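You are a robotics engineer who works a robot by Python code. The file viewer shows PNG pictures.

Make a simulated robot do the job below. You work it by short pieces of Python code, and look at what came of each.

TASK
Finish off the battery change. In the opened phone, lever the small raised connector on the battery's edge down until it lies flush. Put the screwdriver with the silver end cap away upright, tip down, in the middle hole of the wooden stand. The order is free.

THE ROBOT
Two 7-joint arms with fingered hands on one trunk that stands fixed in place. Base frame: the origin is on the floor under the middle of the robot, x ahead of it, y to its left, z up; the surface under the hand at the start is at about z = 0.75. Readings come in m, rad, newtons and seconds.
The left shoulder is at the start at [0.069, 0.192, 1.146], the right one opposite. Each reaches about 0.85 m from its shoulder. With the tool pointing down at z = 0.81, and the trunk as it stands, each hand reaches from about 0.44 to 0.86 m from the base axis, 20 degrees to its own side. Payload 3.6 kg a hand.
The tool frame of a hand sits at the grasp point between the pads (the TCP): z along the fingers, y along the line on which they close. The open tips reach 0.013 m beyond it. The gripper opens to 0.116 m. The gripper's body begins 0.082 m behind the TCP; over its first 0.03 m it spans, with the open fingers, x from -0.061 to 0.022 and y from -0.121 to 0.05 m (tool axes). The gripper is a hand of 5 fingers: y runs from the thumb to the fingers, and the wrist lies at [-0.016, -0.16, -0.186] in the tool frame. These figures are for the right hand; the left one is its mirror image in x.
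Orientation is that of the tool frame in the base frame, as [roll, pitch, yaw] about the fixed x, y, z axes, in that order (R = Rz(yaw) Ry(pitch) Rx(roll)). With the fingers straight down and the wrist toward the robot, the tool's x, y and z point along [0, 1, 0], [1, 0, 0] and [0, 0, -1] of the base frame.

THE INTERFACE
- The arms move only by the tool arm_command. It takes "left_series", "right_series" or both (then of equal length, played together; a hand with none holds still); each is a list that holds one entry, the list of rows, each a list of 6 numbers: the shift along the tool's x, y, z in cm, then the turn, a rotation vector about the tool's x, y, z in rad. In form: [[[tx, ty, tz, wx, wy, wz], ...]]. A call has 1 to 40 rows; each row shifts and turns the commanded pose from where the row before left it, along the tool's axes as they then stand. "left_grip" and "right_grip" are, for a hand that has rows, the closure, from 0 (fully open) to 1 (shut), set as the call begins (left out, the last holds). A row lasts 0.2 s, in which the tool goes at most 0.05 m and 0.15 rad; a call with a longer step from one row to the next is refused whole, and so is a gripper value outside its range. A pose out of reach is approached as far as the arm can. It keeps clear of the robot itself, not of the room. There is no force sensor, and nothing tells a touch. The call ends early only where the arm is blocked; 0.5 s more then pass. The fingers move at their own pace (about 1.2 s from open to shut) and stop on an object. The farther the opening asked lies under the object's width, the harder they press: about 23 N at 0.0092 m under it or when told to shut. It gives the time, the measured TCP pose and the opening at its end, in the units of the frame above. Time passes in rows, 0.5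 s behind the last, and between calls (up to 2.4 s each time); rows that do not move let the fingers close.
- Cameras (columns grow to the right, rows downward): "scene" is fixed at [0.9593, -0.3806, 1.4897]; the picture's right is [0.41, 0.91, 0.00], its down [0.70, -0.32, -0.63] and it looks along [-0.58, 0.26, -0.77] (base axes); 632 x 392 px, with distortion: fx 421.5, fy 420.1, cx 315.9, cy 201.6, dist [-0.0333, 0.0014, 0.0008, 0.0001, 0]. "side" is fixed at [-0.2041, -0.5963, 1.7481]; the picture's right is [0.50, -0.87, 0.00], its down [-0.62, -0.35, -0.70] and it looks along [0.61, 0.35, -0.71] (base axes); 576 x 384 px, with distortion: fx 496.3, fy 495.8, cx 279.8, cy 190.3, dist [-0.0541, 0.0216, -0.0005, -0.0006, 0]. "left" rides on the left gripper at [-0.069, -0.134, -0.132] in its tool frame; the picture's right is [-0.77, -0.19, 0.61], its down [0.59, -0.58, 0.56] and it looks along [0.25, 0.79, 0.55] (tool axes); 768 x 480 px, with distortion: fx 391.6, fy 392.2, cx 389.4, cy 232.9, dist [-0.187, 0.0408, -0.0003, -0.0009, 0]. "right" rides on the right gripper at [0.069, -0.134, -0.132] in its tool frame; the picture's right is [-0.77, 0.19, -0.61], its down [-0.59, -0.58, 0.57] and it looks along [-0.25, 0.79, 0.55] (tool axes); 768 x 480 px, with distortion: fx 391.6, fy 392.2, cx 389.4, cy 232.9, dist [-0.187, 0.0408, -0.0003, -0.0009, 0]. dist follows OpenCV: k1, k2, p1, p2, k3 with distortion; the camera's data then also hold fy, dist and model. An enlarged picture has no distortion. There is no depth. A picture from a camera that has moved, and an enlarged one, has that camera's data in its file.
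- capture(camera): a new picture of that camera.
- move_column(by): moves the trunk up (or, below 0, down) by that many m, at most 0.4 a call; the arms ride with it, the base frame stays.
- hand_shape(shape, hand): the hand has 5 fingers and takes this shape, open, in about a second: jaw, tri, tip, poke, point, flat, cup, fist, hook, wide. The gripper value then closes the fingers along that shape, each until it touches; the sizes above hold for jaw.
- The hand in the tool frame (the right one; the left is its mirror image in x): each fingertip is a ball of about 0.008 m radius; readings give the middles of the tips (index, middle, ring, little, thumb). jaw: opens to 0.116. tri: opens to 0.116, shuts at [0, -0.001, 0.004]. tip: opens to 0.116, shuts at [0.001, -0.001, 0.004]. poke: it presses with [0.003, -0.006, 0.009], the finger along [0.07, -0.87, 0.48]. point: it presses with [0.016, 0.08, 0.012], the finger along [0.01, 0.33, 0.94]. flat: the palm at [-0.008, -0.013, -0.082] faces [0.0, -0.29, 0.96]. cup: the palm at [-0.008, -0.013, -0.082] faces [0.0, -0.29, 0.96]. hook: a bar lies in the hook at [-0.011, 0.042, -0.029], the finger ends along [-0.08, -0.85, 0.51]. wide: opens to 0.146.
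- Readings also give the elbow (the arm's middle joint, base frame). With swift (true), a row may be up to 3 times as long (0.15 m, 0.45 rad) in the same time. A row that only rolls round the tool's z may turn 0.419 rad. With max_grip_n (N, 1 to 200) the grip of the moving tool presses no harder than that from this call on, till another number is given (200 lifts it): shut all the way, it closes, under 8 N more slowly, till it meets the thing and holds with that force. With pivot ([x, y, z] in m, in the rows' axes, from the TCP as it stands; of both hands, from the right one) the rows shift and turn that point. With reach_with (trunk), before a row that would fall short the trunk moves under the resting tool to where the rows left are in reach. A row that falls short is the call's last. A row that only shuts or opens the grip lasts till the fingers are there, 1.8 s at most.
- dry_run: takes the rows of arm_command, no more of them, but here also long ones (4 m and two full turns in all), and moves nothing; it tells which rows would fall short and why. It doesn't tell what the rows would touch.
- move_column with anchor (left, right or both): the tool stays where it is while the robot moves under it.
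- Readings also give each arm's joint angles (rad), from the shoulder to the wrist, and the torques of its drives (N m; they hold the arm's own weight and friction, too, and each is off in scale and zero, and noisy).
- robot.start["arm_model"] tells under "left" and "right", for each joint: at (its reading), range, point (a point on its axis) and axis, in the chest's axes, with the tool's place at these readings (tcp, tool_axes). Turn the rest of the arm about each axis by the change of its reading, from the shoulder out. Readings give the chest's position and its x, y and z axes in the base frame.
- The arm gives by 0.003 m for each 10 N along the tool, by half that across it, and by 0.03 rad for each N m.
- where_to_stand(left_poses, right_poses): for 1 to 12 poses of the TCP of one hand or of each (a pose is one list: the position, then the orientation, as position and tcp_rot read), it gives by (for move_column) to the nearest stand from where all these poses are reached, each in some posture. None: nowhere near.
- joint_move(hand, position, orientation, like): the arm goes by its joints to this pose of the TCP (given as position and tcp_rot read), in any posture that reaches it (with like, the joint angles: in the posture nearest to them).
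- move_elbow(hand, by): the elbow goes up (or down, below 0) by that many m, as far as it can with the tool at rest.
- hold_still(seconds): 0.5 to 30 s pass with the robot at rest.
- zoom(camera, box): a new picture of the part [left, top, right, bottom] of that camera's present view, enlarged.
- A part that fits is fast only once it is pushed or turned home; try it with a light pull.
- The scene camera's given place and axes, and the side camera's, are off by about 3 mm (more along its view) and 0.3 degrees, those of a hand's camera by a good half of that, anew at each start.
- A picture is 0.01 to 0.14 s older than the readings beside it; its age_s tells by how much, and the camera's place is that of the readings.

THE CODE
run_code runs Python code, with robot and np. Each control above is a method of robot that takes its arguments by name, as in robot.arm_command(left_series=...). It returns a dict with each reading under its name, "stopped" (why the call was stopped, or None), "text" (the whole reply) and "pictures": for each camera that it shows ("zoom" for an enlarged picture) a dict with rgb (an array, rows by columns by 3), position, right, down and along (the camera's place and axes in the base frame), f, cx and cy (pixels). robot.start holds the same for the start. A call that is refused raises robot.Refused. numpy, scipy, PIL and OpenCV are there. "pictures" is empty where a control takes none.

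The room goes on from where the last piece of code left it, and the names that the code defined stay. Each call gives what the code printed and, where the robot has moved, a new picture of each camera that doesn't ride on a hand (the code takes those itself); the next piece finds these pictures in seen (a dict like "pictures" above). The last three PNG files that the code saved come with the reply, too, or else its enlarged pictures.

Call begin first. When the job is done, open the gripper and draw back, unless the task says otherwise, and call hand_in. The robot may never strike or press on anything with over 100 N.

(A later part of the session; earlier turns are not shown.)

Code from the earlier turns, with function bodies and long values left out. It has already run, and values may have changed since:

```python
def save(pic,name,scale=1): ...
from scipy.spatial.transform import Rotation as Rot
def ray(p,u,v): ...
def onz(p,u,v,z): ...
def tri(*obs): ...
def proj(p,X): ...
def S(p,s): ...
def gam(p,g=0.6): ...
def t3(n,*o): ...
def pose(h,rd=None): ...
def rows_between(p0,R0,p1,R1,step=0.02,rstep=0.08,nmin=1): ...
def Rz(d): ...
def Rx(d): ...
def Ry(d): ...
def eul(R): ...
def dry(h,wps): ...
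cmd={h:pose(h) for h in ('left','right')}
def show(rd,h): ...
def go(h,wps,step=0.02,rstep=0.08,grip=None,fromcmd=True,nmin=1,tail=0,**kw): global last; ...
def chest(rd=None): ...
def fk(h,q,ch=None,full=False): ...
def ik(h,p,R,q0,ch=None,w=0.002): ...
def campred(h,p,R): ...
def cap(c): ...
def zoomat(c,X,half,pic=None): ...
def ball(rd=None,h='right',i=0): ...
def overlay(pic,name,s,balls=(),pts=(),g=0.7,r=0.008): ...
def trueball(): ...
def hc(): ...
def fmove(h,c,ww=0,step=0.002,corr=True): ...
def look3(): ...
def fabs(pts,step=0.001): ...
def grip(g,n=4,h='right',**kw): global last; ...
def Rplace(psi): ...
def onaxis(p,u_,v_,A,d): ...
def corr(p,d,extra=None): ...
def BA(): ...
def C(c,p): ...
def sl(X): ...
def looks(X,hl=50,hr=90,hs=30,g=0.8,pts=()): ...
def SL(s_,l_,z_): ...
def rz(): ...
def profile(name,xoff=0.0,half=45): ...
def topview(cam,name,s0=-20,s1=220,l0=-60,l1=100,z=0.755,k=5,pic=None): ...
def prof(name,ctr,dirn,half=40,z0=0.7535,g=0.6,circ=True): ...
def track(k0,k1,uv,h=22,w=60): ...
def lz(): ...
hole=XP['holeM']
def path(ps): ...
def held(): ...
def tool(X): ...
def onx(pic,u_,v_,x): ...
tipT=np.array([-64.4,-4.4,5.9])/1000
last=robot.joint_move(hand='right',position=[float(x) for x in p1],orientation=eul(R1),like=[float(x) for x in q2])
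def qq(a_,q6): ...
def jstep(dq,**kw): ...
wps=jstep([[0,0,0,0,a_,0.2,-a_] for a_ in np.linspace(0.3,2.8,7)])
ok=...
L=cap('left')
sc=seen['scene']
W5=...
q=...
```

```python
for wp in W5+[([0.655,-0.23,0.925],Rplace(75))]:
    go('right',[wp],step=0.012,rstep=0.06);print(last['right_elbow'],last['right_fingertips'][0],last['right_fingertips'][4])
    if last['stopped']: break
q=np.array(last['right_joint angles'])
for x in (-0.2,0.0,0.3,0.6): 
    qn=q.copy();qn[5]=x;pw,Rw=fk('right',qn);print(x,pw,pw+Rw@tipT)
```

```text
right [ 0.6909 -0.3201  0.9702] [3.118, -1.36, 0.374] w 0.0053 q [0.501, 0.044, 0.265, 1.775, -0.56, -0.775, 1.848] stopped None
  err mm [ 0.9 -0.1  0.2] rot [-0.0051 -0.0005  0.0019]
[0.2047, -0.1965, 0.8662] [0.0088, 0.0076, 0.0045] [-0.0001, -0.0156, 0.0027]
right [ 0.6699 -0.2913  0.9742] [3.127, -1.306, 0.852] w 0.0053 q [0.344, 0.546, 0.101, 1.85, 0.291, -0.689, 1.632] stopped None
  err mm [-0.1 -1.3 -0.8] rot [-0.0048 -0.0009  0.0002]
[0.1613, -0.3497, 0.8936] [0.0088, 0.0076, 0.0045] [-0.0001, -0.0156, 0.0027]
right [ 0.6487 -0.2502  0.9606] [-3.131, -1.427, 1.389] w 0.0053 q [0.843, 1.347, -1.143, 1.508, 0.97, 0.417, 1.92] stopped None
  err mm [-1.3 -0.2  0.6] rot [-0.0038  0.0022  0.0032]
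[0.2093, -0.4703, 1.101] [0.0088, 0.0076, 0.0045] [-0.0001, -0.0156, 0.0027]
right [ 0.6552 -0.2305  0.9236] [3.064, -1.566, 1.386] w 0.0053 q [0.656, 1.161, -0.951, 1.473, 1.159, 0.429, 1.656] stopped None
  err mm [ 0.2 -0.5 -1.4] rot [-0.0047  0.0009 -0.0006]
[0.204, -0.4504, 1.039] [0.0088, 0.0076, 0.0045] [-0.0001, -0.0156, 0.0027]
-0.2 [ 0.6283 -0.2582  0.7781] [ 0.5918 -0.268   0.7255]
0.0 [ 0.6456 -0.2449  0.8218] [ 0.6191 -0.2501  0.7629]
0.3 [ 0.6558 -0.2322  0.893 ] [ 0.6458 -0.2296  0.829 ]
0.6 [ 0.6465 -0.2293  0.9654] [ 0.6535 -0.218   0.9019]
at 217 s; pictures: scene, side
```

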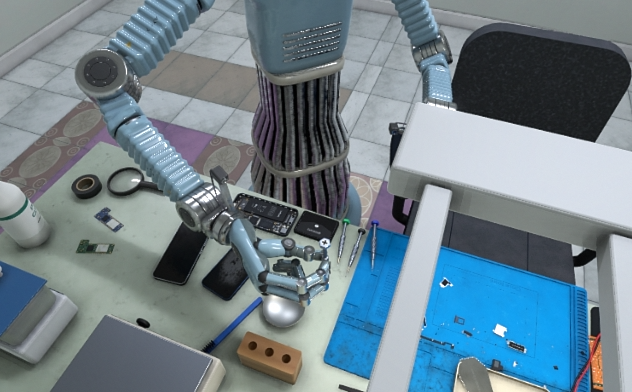

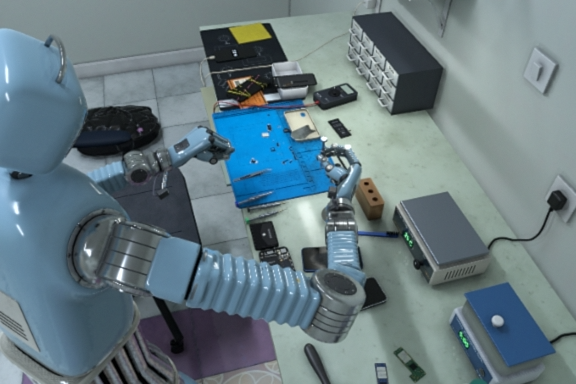

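```python
W6=[([0.675,-0.26,0.925],Rplace(50)@Ry(8)),([0.69,-0.30,0.92],Rplace(25)@Ry(8)),([0.695,-0.335,0.91],Rplace(0)@Ry(4))]
print(dry('right',W6)[:100])
for wp in W6:
    go('right',[wp],step=0.012,rstep=0.06);print(last['right_elbow'],last['right_fingertips'][0],last['right_fingertips'][4])
    if last['stopped'] or last['right_joint angles'][5]<0.2: break
for psi in (-10,-15,-20,-25,-30):
    Rq=Rplace(psi);pq=hole-Rq@tipT;pq[2]=0.9
    print(psi,dry('right',[(pq,Rq),([pq[0],pq[1],0.84],Rq)]).split('\n')[0][:250])
```

```text
every row is in reach
right fingertips at the last pose, as now bent (base frame): [[0.698, -0.342, 
right [ 0.6749 -0.2595  0.9235] [0.04, -1.434, -2.305] w 0.0053 q [0.422, 0.862, -0.572, 1.576, 1.967, 0.527, 0.611] stopped None
  err mm [-0.1  0.5 -1.5] rot [-0.0058 -0.0023  0.0035]
[0.1742, -0.4088, 0.9465] [0.0088, 0.0076, 0.0045] [-0.0001, -0.0156, 0.0027]
right [ 0.6909 -0.2992  0.9206] [0.024, -1.437, -2.727] w 0.0053 q [0.483, 0.668, -0.543, 1.531, 2.166, 0.944, 0.234] stopped None
  err mm [0.9 0.8 0.6] rot [-0.0054  0.004   0.002 ]
[0.1969, -0.3578, 0.9183] [0.0088, 0.0076, 0.0045] [-0.0001, -0.0156, 0.0027]
right [ 0.6948 -0.3356  0.9098] [0.086, -1.498, 3.055] w 0.0053 q [0.637, 0.449, -0.497, 1.288, 2.136, 1.319, 0.08] stopped None
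  err mm [-0.2 -0.6 -0.2] rot [-0.0062 -0.0027 -0.0008]
[0.2467, -0.2906, 0.9094] [0.0088, 0.0076, 0.0045] [-0.0001, -0.0156, 0.0027]
-10 every row is in reach
-15 every row is in reach
-20 every row is in reach
-25 right hand would fall short: row 3 (row 3: the arm is stretched; short by 0.028 m and 0.0 rad; the last pose is in reach with the trunk moved by -0.1 m; with reach_with the robot looks for a place from which the rows are in reach)
-30 right hand would fall short: row 3 (row 3: the arm is stretched; short by 0.059 m and 0.017 rad; the last pose is in reach with the trunk moved by -0.1 m; with reach_with the robot looks for a place from which the rows are in reach)
at 223 s; pictures: scene, side
```

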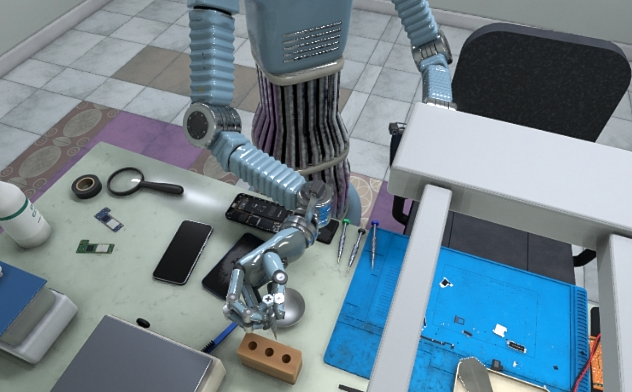

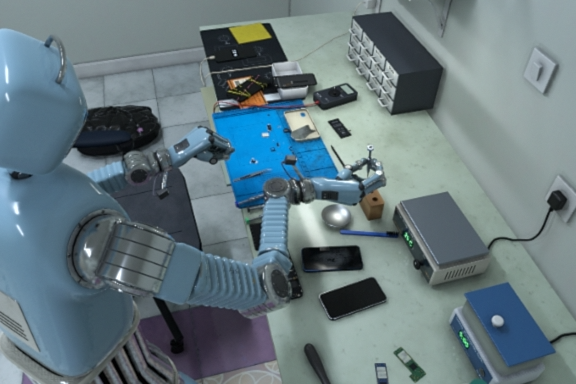

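```python
axT=np.array([117.3,-0.9,-3.1]);axT/=np.linalg.norm(axT)
v=np.cross(axT,[1,0,0]);Rc=Rot.from_rotvec(v).as_matrix()
Ri=Rplace(-15)@Rc;print(Ri@axT)
HO=np.array([0.705,-0.3461,0.8100])
def tipgo(X,R=None,**kw):
    R=Ri if R is None else R
    go('right',[(np.array(X)-R@tipT,R)],**kw);print('   tq',last['right_joint torques'],last['right_fingertips'][0],last['right_fingertips'][4],'el',last['right_elbow'])
tipgo(HO+[0,0,0.028],step=0.008,rstep=0.04)
tipgo(HO+[0,0,0.010],step=0.004,tail=2)
def look4(X):
    a=overlay(C('right',zoomat('right',X,60)),'a.png',1.5,pts=[HO],g=0.7)
    b=overlay(C('scene',zoomat('scene',X+[0,0,0.04],48)),'b.png',2,pts=[HO],g=0.8)
    c=overlay(C('left',zoomat('left',X+[-0.03,0.03,0],110)),'c.png',1.5,pts=[HO],g=0.7)
    return a,b,c
V=look4(HO)
```

```text
[-0.  0.  1.]
right [ 0.6983 -0.3498  0.9036] [-2.993, -1.543, -0.406] w 0.0053 q [0.798, 0.318, -0.426, 1.025, 2.14, 1.487, 0.017] stopped None
  err mm [-1.379  -0.0588  1.1023] rot [-0.0032  0.0019  0.0044]
   tq [14.78, 5.19, 2.52, 4.77, -1.63, -0.08, -0.12] [0.0088, 0.0076, 0.0045] [-0.0001, -0.0156, 0.0027] el [0.2882, -0.2448, 0.9292]
right [ 0.6996 -0.351   0.8843] [-2.993, -1.543, -0.406] w 0.0053 q [0.801, 0.298, -0.429, 0.946, 2.122, 1.463, 0.079] stopped None
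  err mm [-0.079  -1.2588 -0.1977] rot [-0.0032  0.0019  0.0044]
   tq [15.24, 4.72, 2.24, 5.17, -1.57, 0.11, -0.18] [0.0088, 0.0076, 0.0045] [-0.0001, -0.0156, 0.0027] el [0.2849, -0.238, 0.9278]
at 227 s; pictures: scene, side, a.png, b.png, c.png
```

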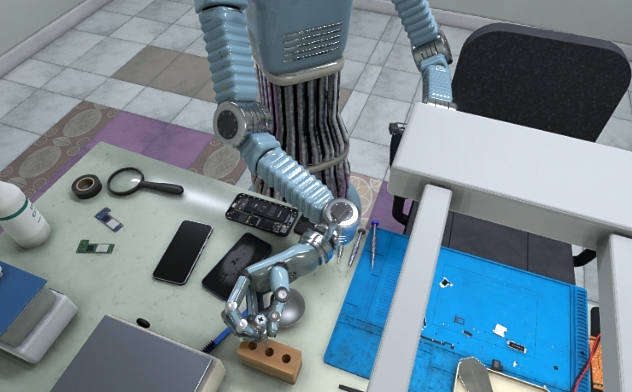

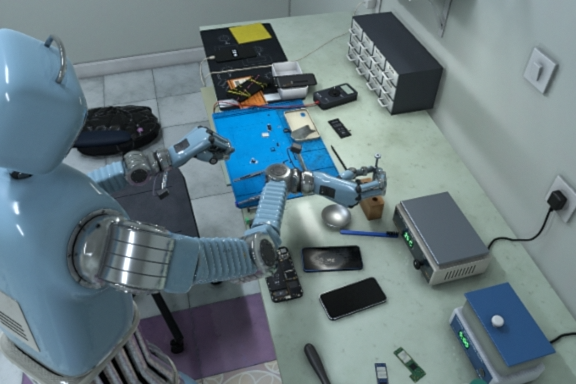

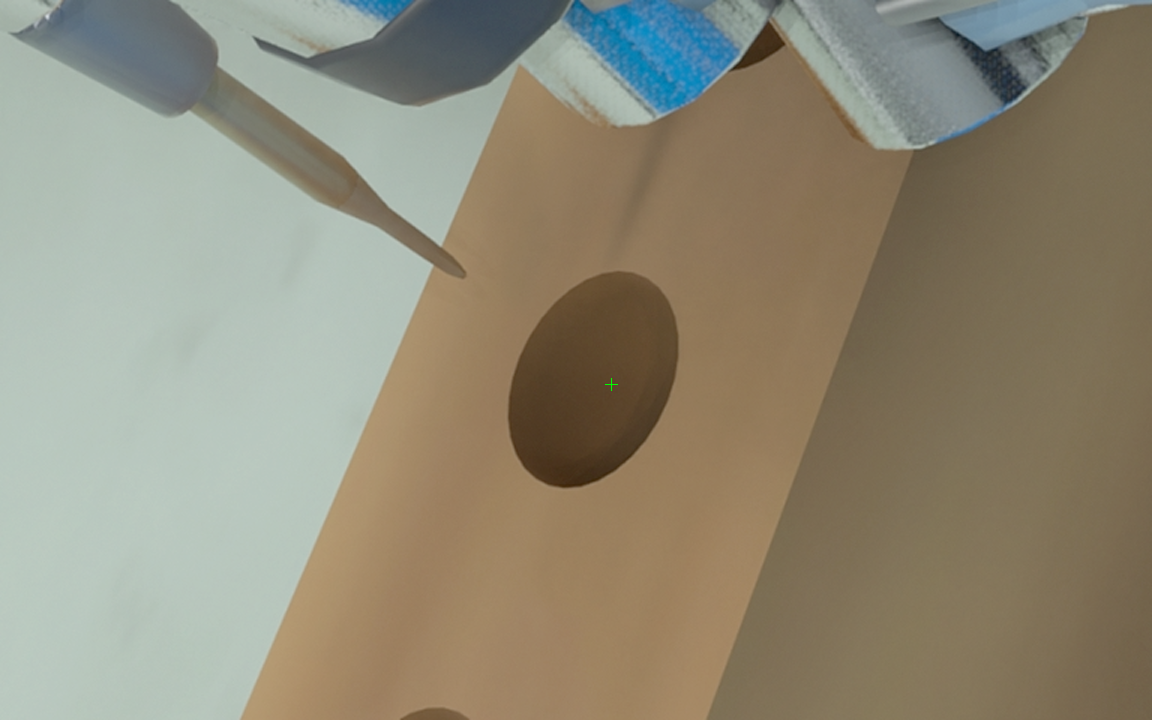

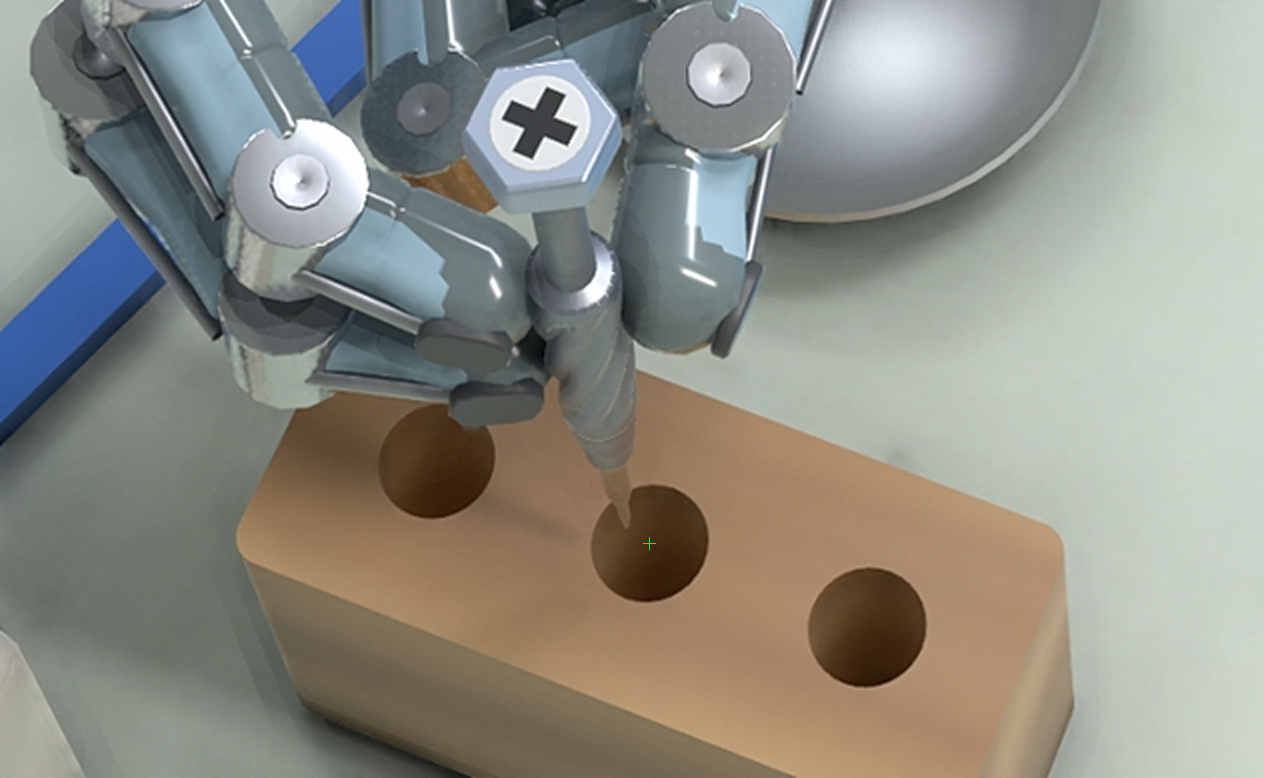

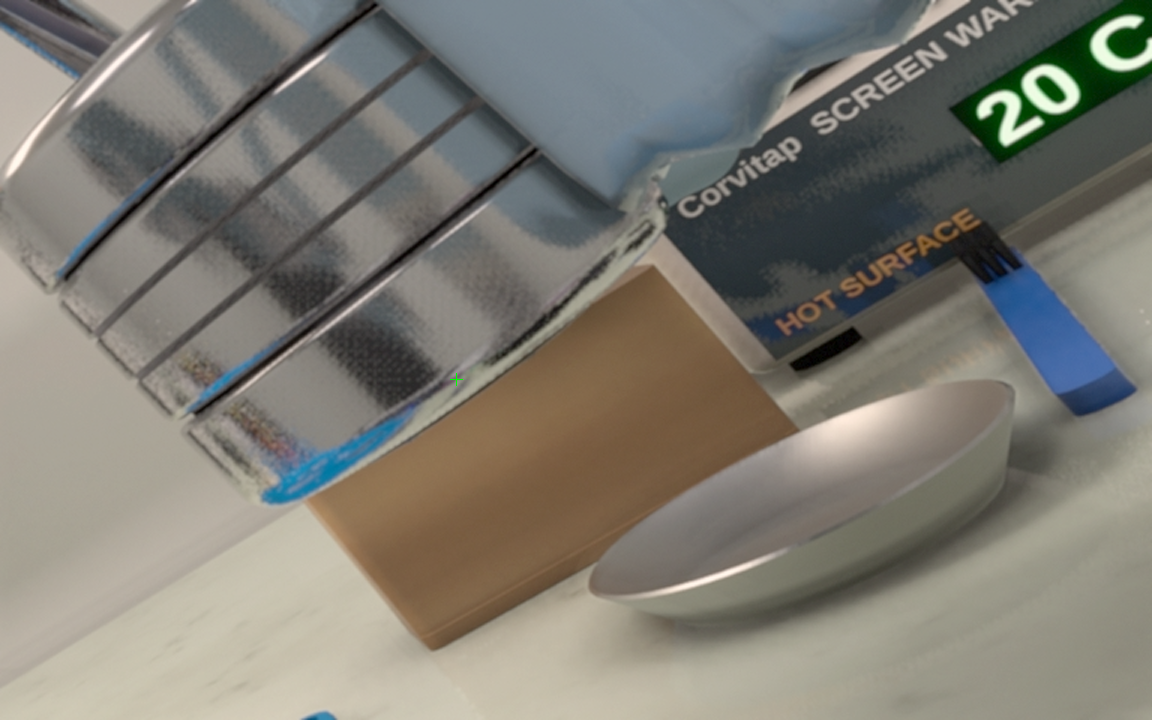

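```python
a,b,c=V
Tt,e1=tri((a,466,276),(b,627,526));Hh,e2=tri((a,593,379),(b,650,543));print(Tt,e1,Hh,e2,(Tt-Hh)*1000)
Sb,e3=tri((a,203,88),(b,613,463));print((Sb-Hh)*1000,e3)
capz=onz(b,540,123,Tt[2]+0.1173);print('cap',(capz-Hh)*1000)
print('dish rim',onz(b,835,222,0.768))
dxy=(Hh-Tt)*[1,1,0];print(dxy)
assert np.linalg.norm(dxy)<0.005
HO2=HO+dxy+[0,0,0.010-(Tt-Hh)[2]];print(HO2)
tipgo(HO2+[0,0,0.004],step=0.002)
tipgo(HO2+[0,0,-0.012],step=0.002,tail=2)
V=look4(HO)
```

```text
[ 0.7062 -0.3485  0.822 ] [0.04, 0.04] [ 0.7055 -0.3461  0.8112] [0.01, 0.01] [ 0.7752 -2.4084 10.7291]
[ 1.4298 -2.6733 34.4602] [0.51, 0.51]
cap [  0.1457  -1.1589 128.0291]
dish rim [ 0.6581 -0.305   0.768 ]
[-0.0008  0.0024 -0.    ]
[ 0.7042 -0.3437  0.8093]
right [ 0.7003 -0.3489  0.878 ] [-2.983, -1.545, -0.416] w 0.0053 q [0.806, 0.288, -0.431, 0.916, 2.114, 1.457, 0.101] stopped None
  err mm [ 1.3962 -1.5672  0.2314] rot [-0.0037  0.      0.0044]
   tq [15.53, 4.17, 2.09, 4.71, -1.57, 0.11, -0.18] [0.0088, 0.0076, 0.0045] [-0.0001, -0.0156, 0.0027] el [0.2915, -0.2319, 0.9289]
right [ 0.6977 -0.3465  0.8621] [-2.993, -1.543, -0.406] w 0.0053 q [0.81, 0.267, -0.435, 0.852, 2.098, 1.442, 0.154] stopped None
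  err mm [-1.2038  0.8328  0.3314] rot [-0.0032  0.0019  0.0044]
   tq [15.63, 4.15, 1.84, 4.73, -1.63, 0.18, -0.14] [0.0088, 0.0076, 0.0045] [-0.0001, -0.0156, 0.0027] el [0.2898, -0.2273, 0.9226]
at 231 s; pictures: scene, side, a.png, b.png, c.png
```

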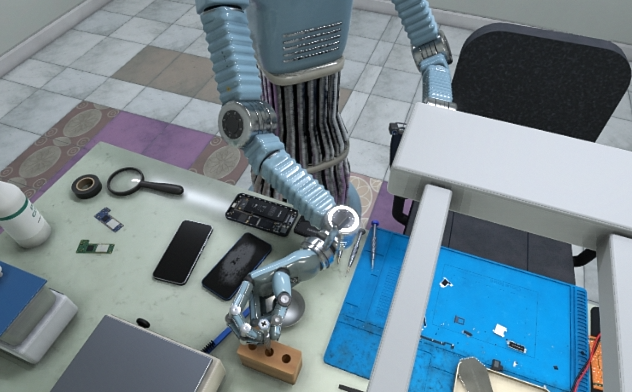

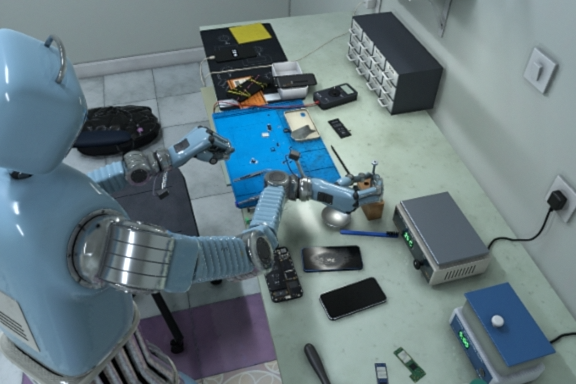

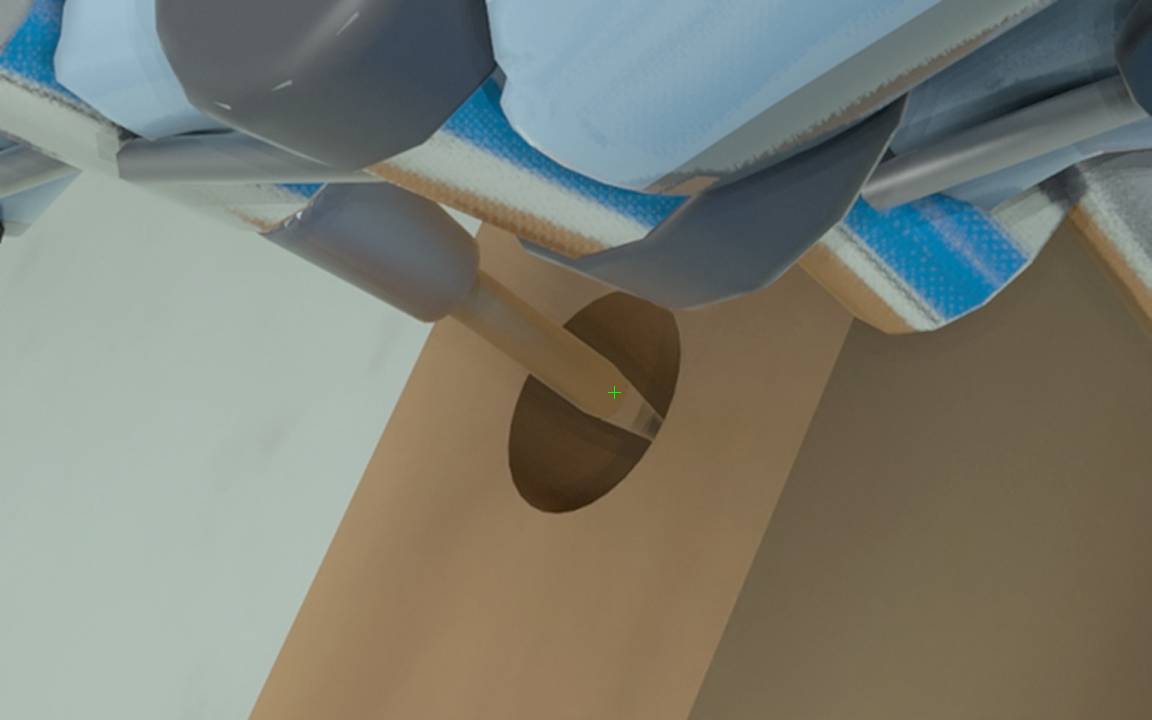

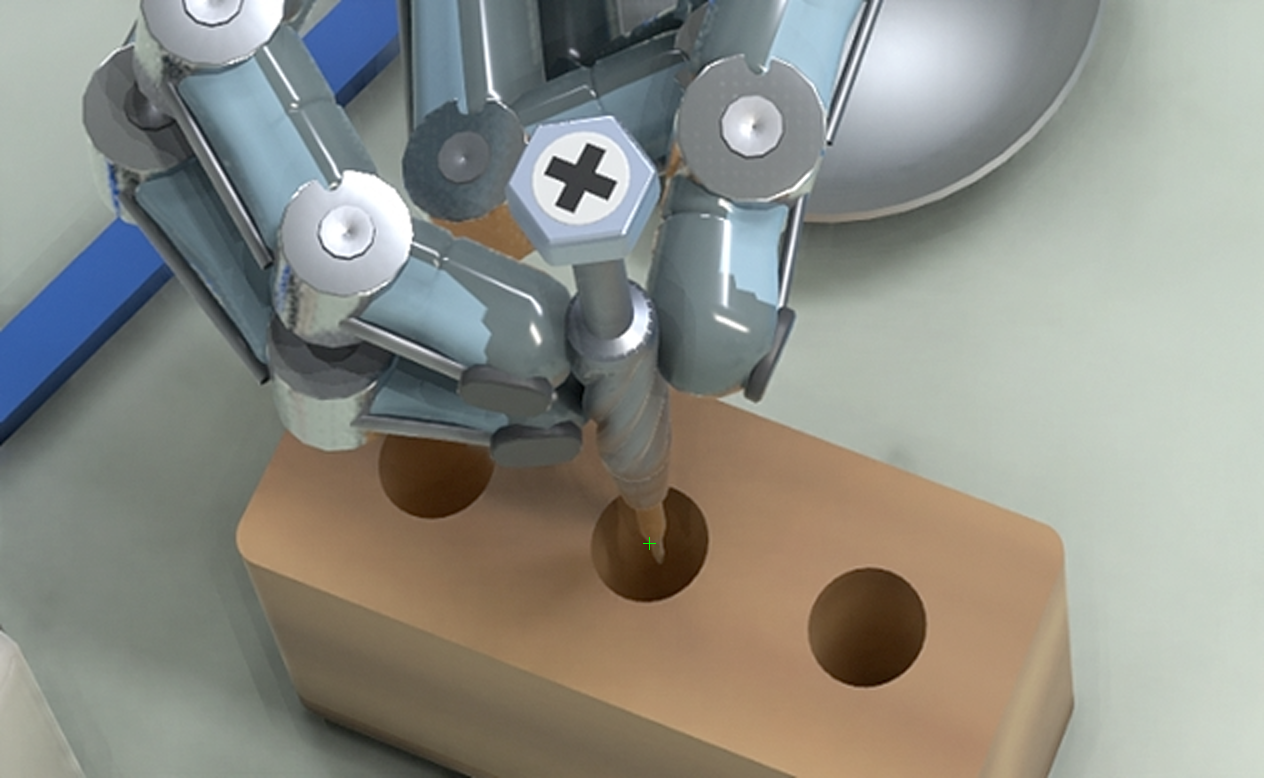

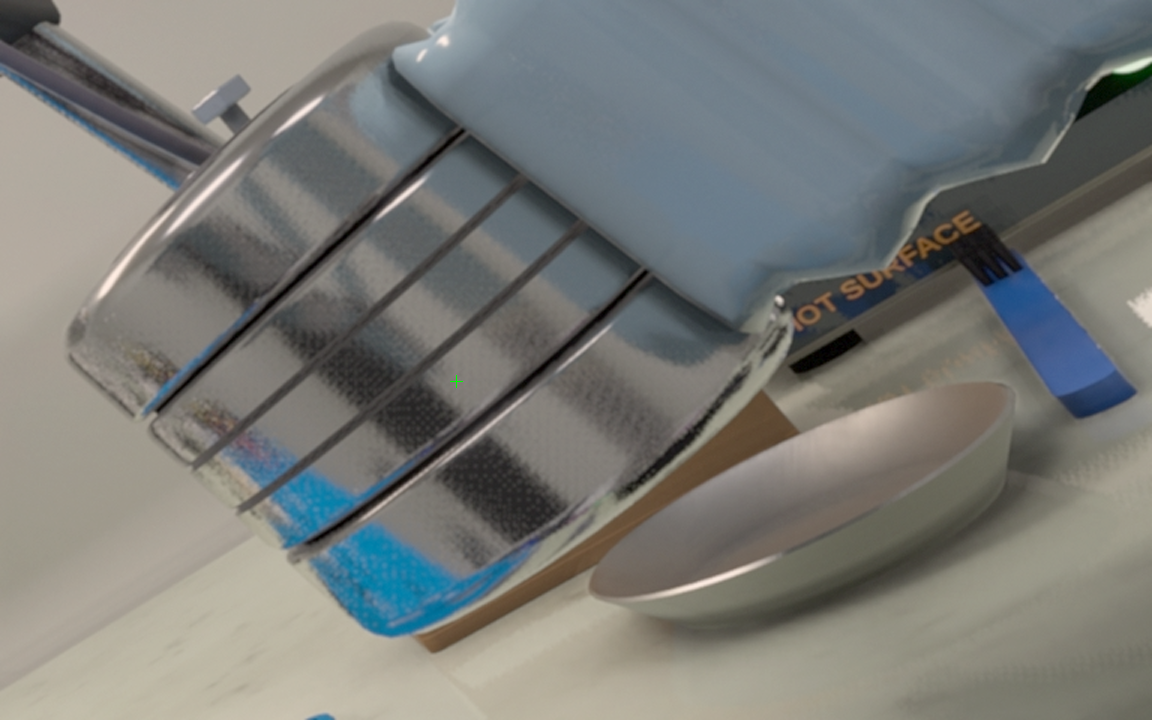

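```python
o,d_=ray(V[2],385,635);pts=fk('right',last['right_joint angles'],full=True)[2];s_=np.linalg.norm((pts[5]-o)[:2])/np.linalg.norm(d_[:2]);print('wrist',pts[5],'drum bottom',o+s_*d_)
base5=last['right_joint torques'][4]
dep=0.012
for dep in (0.020,0.025,0.028,0.031,0.034):
    tipgo(HO2+[0,0,-dep],step=0.0015,tail=1)
    if abs(last['right_joint torques'][4]-base5)>0.3 or last['stopped']: print('touch at',dep);break
V=look4(HO)
```

```text
wrist [ 0.5575 -0.1445  0.8521] drum bottom [ 0.5764 -0.1283  0.8162]
right [ 0.6981 -0.348   0.8558] [-2.983, -1.545, -0.416] w 0.0053 q [0.817, 0.257, -0.436, 0.808, 2.091, 1.431, 0.183] stopped None
  err mm [-0.8038 -0.6672  2.0314] rot [-0.0037  0.      0.0044]
   tq [15.13, 4.1, 1.63, 4.89, -1.57, 0.25, -0.18] [0.0088, 0.0076, 0.0045] [-0.0001, -0.0156, 0.0027] el [0.2898, -0.2233, 0.9271]
right [ 0.6988 -0.3468  0.8499] [-2.993, -1.543, -0.406] w 0.0053 q [0.822, 0.25, -0.438, 0.782, 2.086, 1.424, 0.204] stopped None
  err mm [-0.1038  0.5328  1.1314] rot [-0.0032  0.0019  0.0044]
   tq [15.45, 3.98, 1.62, 4.55, -1.6, 0.24, -0.1] [0.0088, 0.0076, 0.0045] [-0.0001, -0.0156, 0.0027] el [0.2914, -0.2226, 0.929]
right [ 0.6991 -0.3468  0.8456] [-2.993, -1.543, -0.406] w 0.0053 q [0.827, 0.244, -0.438, 0.756, 2.082, 1.417, 0.222] stopped None
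  err mm [ 0.1962  0.5328 -0.1686] rot [-0.0032  0.0019  0.0044]
   tq [15.65, 4.2, 1.37, 4.73, -1.63, 0.3, -0.15] [0.0088, 0.0076, 0.0045] [-0.0001, -0.0156, 0.0027] el [0.294, -0.2169, 0.9303]
right [ 0.6978 -0.3479  0.8434] [-2.993, -1.543, -0.406] w 0.0053 q [0.831, 0.239, -0.438, 0.74, 2.079, 1.414, 0.232] stopped None
  err mm [-1.1038 -0.5672  0.6314] rot [-0.0032  0.0019  0.0044]
   tq [15.56, 4.07, 1.42, 4.55, -1.6, 0.23, -0.11] [0.0088, 0.0076, 0.0045] [-0.0001, -0.0156, 0.0027] el [0.2926, -0.2167, 0.9279]
right [ 0.6983 -0.348   0.8407] [-2.993, -1.543, -0.406] w 0.0053 q [0.833, 0.236, -0.44, 0.724, 2.075, 1.41, 0.243] stopped None
  err mm [-0.6038 -0.6672  0.9314] rot [-0.0032  0.0019  0.0044]
   tq [15.22, 4.85, 1.21, 4.82, -1.66, 0.37, -0.14] [0.0088, 0.0076, 0.0045] [-0.0001, -0.0156, 0.0027] el [0.295, -0.2178, 0.9291]
at 236 s; pictures: scene, side, a.png, b.png, c.png
```

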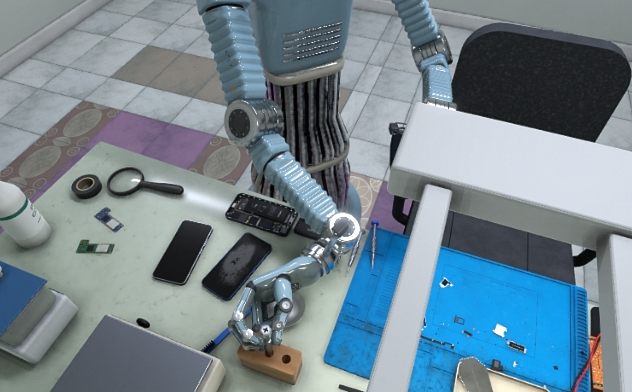

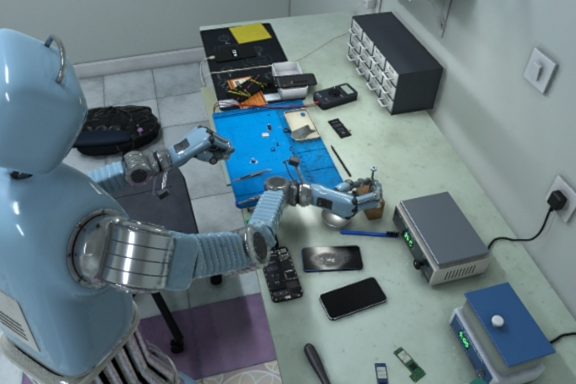

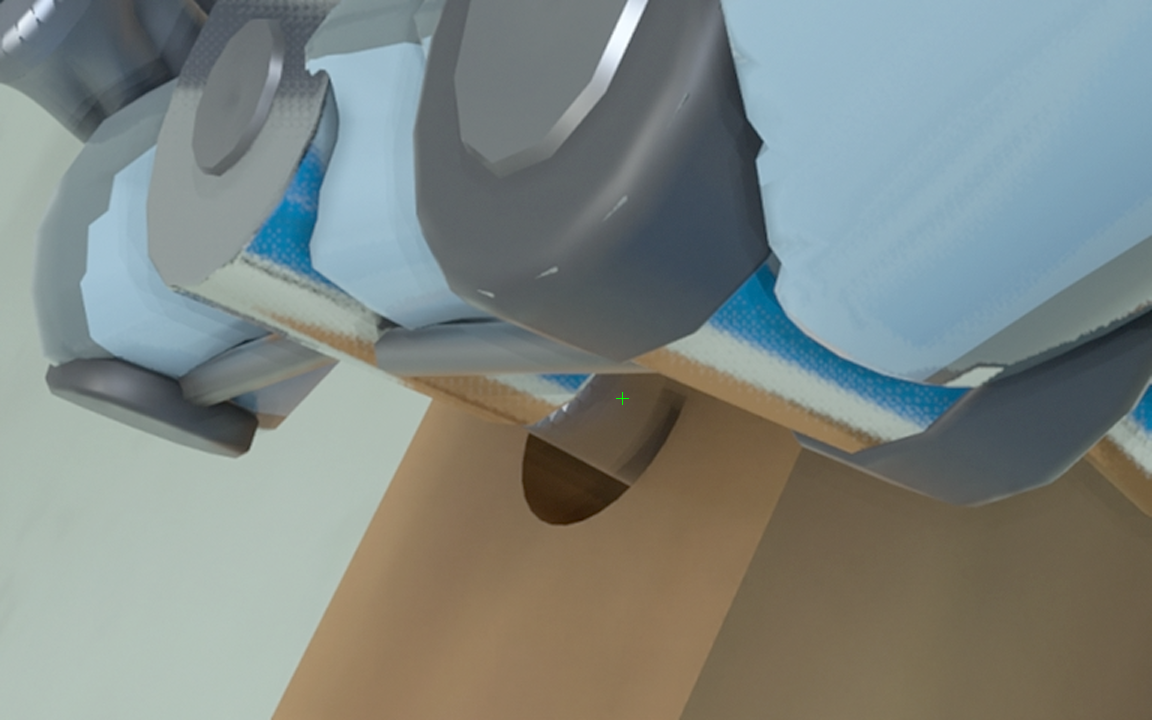

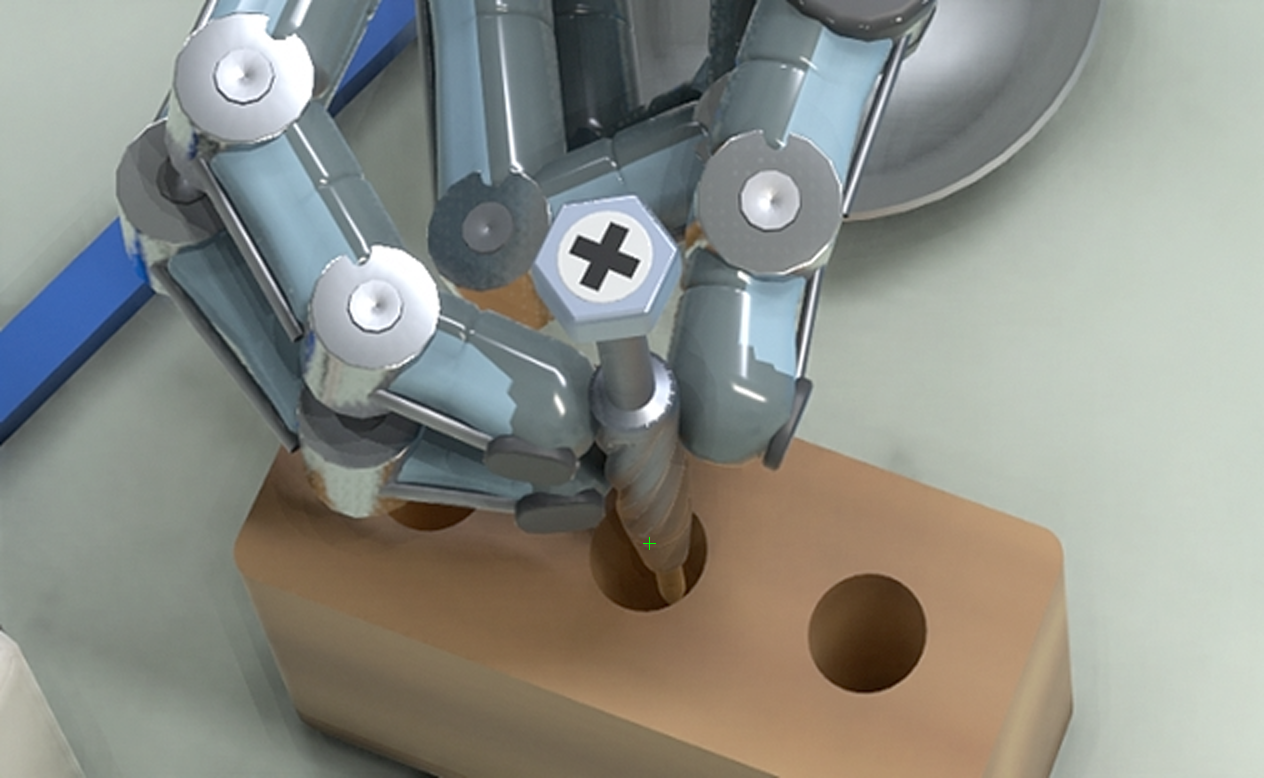

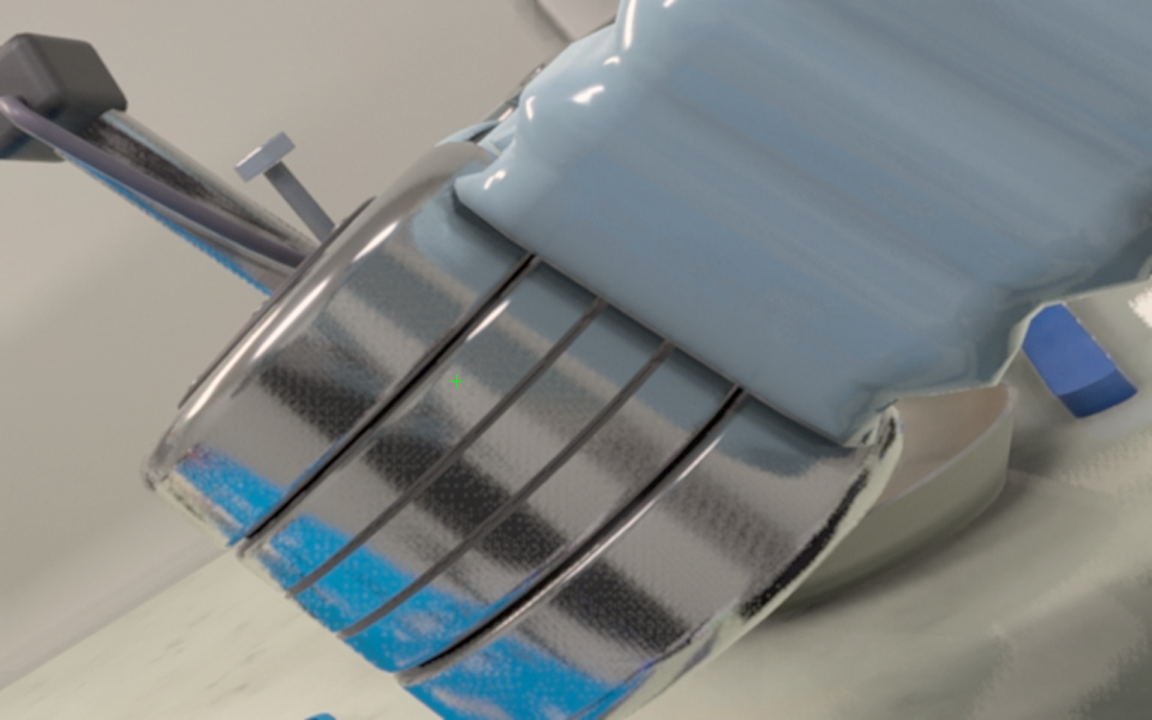

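```python
tipgo(HO2+[0,0,-0.039],step=0.001,tail=1)
overlay(C('scene',zoomat('scene',HO+[0,0,0.04],48)),'d.png',1.5,pts=[HO],g=0.8)
grip(0.88,n=5)
grip(0.78,n=4)
b=overlay(C('scene',zoomat('scene',HO+[0,0,0.04],48)),'b.png',2,pts=[HO],g=0.8)
a=overlay(C('right',zoomat('right',HO+[0,0,0.03],110)),'a.png',1.5,pts=[HO],g=0.7)
```

```text
right [ 0.6988 -0.3479  0.8357] [-2.993, -1.543, -0.406] w 0.0055 q [0.845, 0.229, -0.44, 0.684, 2.072, 1.4, 0.269] stopped None
  err mm [-0.1038 -0.5672  0.9314] rot [-0.0032  0.0019  0.0044]
   tq [15.2, 4.03, 1.26, 4.57, -1.48, 0.39, -0.19] [0.0098, 0.007, 0.0047] [-0.0001, -0.0156, 0.0027] el [0.2975, -0.2122, 0.9311]
0.88 0.0137 [[0.009, 0.0134, 0.0042], [-0.0086, 0.015, 0.0038], [-0.0001, -0.0156, 0.0027]]
0.78 0.0268 [[0.0092, 0.0205, 0.0047], [-0.0083, 0.0221, 0.0037], [0.0007, -0.0214, 0.004]]
at 241 s; pictures: scene, side, d.png, b.png, a.png
```

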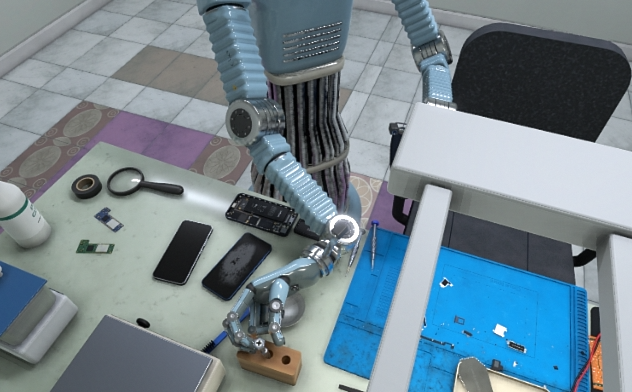

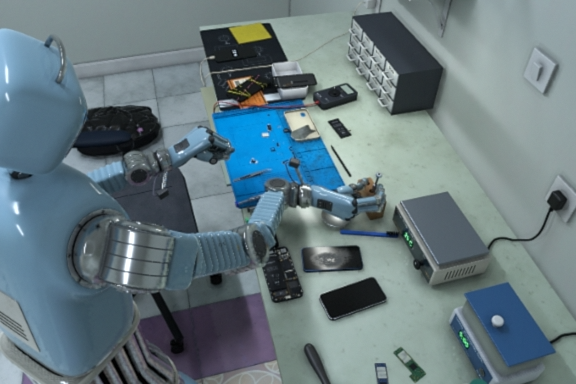

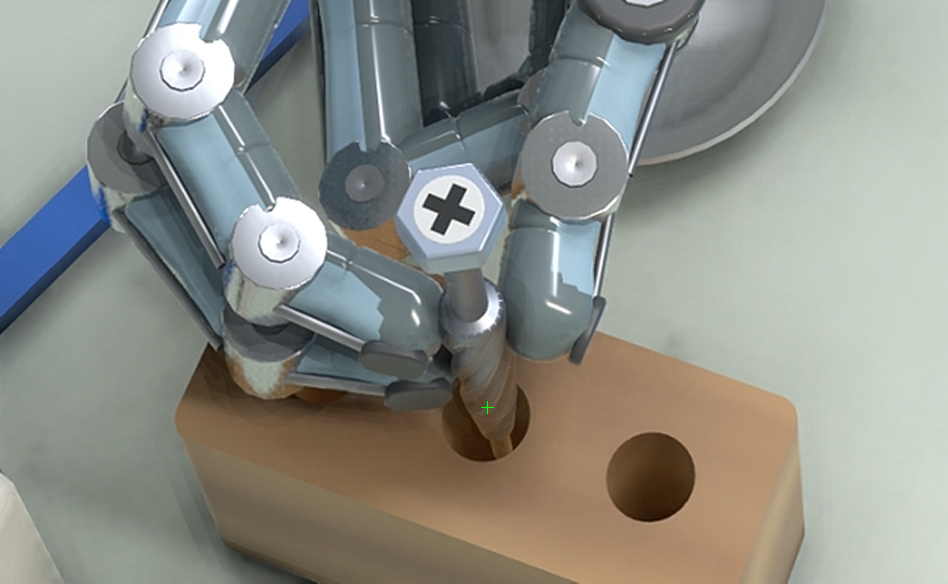

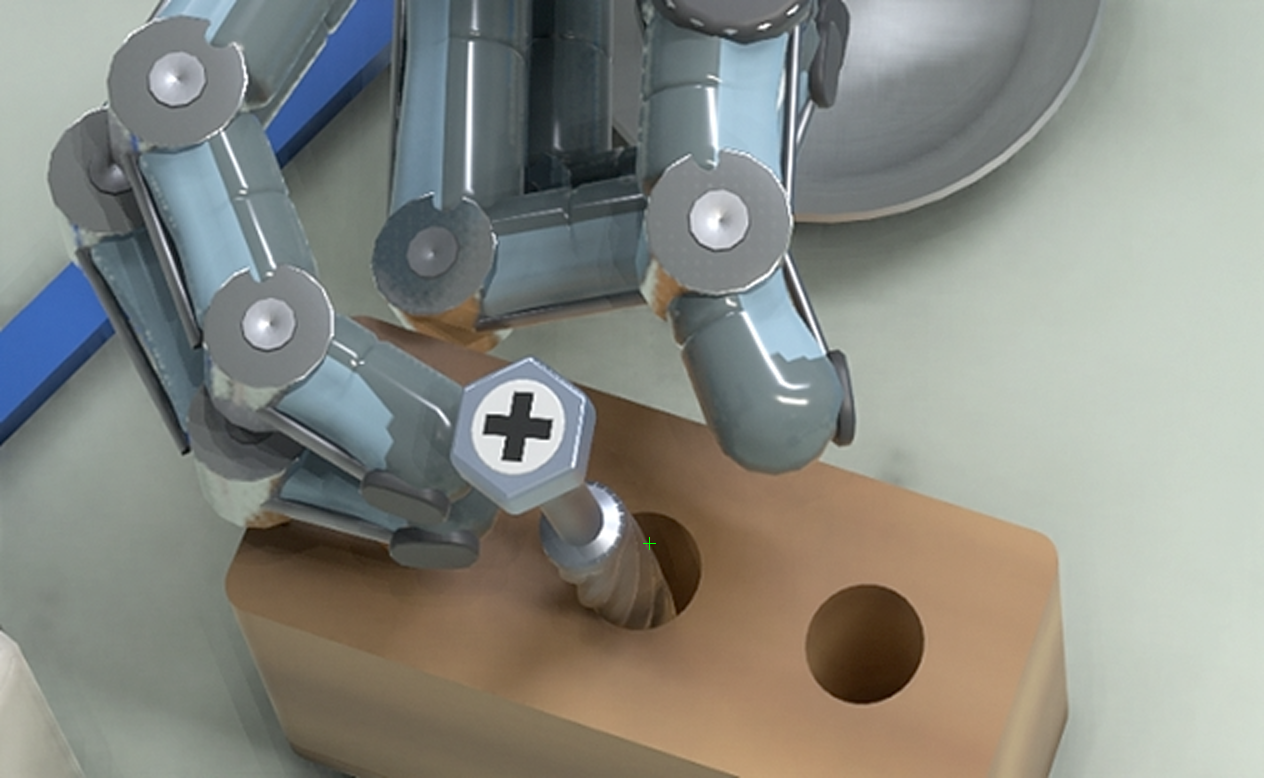

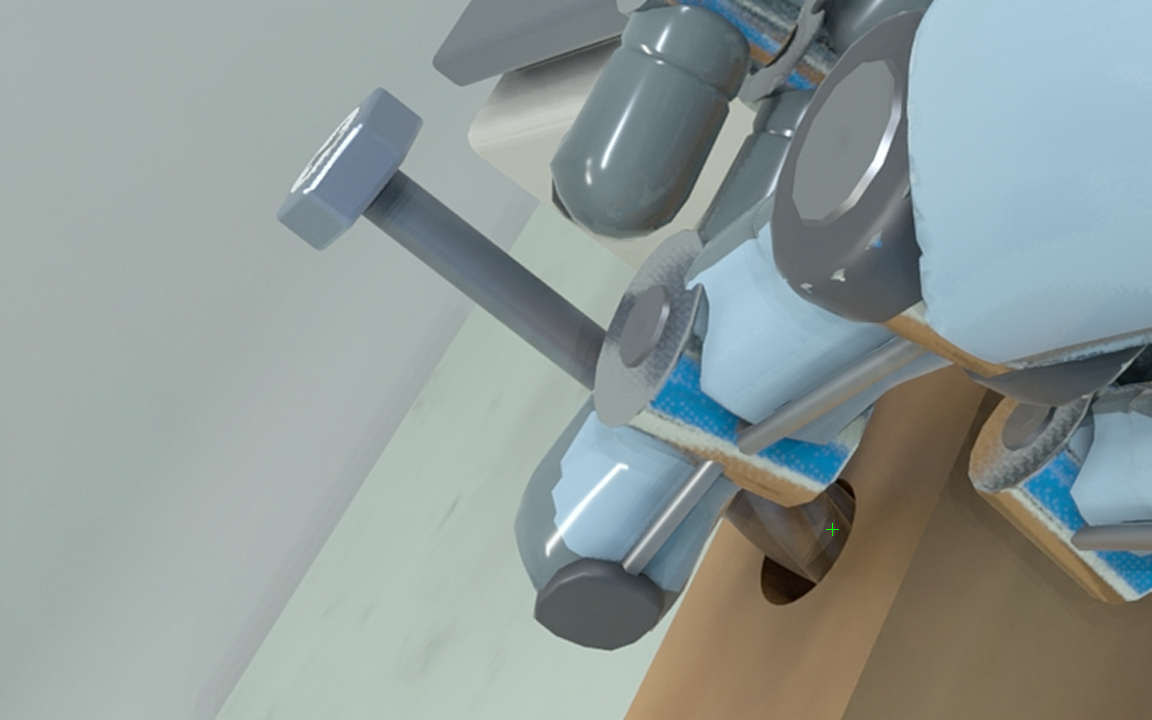

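```python
pc,Rcm=cmd['right']
back=-Rcm[:,2].copy();back[2]=0
go('right',[(pc+back*0.02+[0,0,0.002],Rcm),(pc+back*0.04+[0,0,0.012],Rcm)],step=0.003)
go('right',[(pc+back*0.07+[0,0,0.09],Rcm)],step=0.008,tail=1)
b=overlay(C('scene',zoomat('scene',HO+[0,0,0.02],48)),'b.png',2,g=0.8)
a=overlay(C('right',zoomat('right',HO+[0,0,0.03],90)),'a.png',1.5,g=0.7)
c=overlay(C('left',zoomat('left',HO+[0,0,0.02],80)),'c.png',1.5,g=0.7)
```

```text
right [ 0.6587 -0.3374  0.8478] [-2.993, -1.543, -0.406] w 0.0268 q [0.679, 0.288, -0.478, 1.056, 2.093, 1.527, 0.113] stopped None
  err mm [-1.5792 -0.4124  1.0314] rot [-0.0032  0.0019  0.0044]
right [ 0.6309 -0.328   0.9255] [-2.96, -1.547, -0.445] w 0.0268 q [0.611, 0.356, -0.452, 1.461, 2.103, 1.665, -0.171] stopped None
  err mm [-0.4108  1.2287  0.7314] rot [-0.004  -0.002  -0.0016]
at 247 s; pictures: scene, side, b.png, a.png, c.png
```

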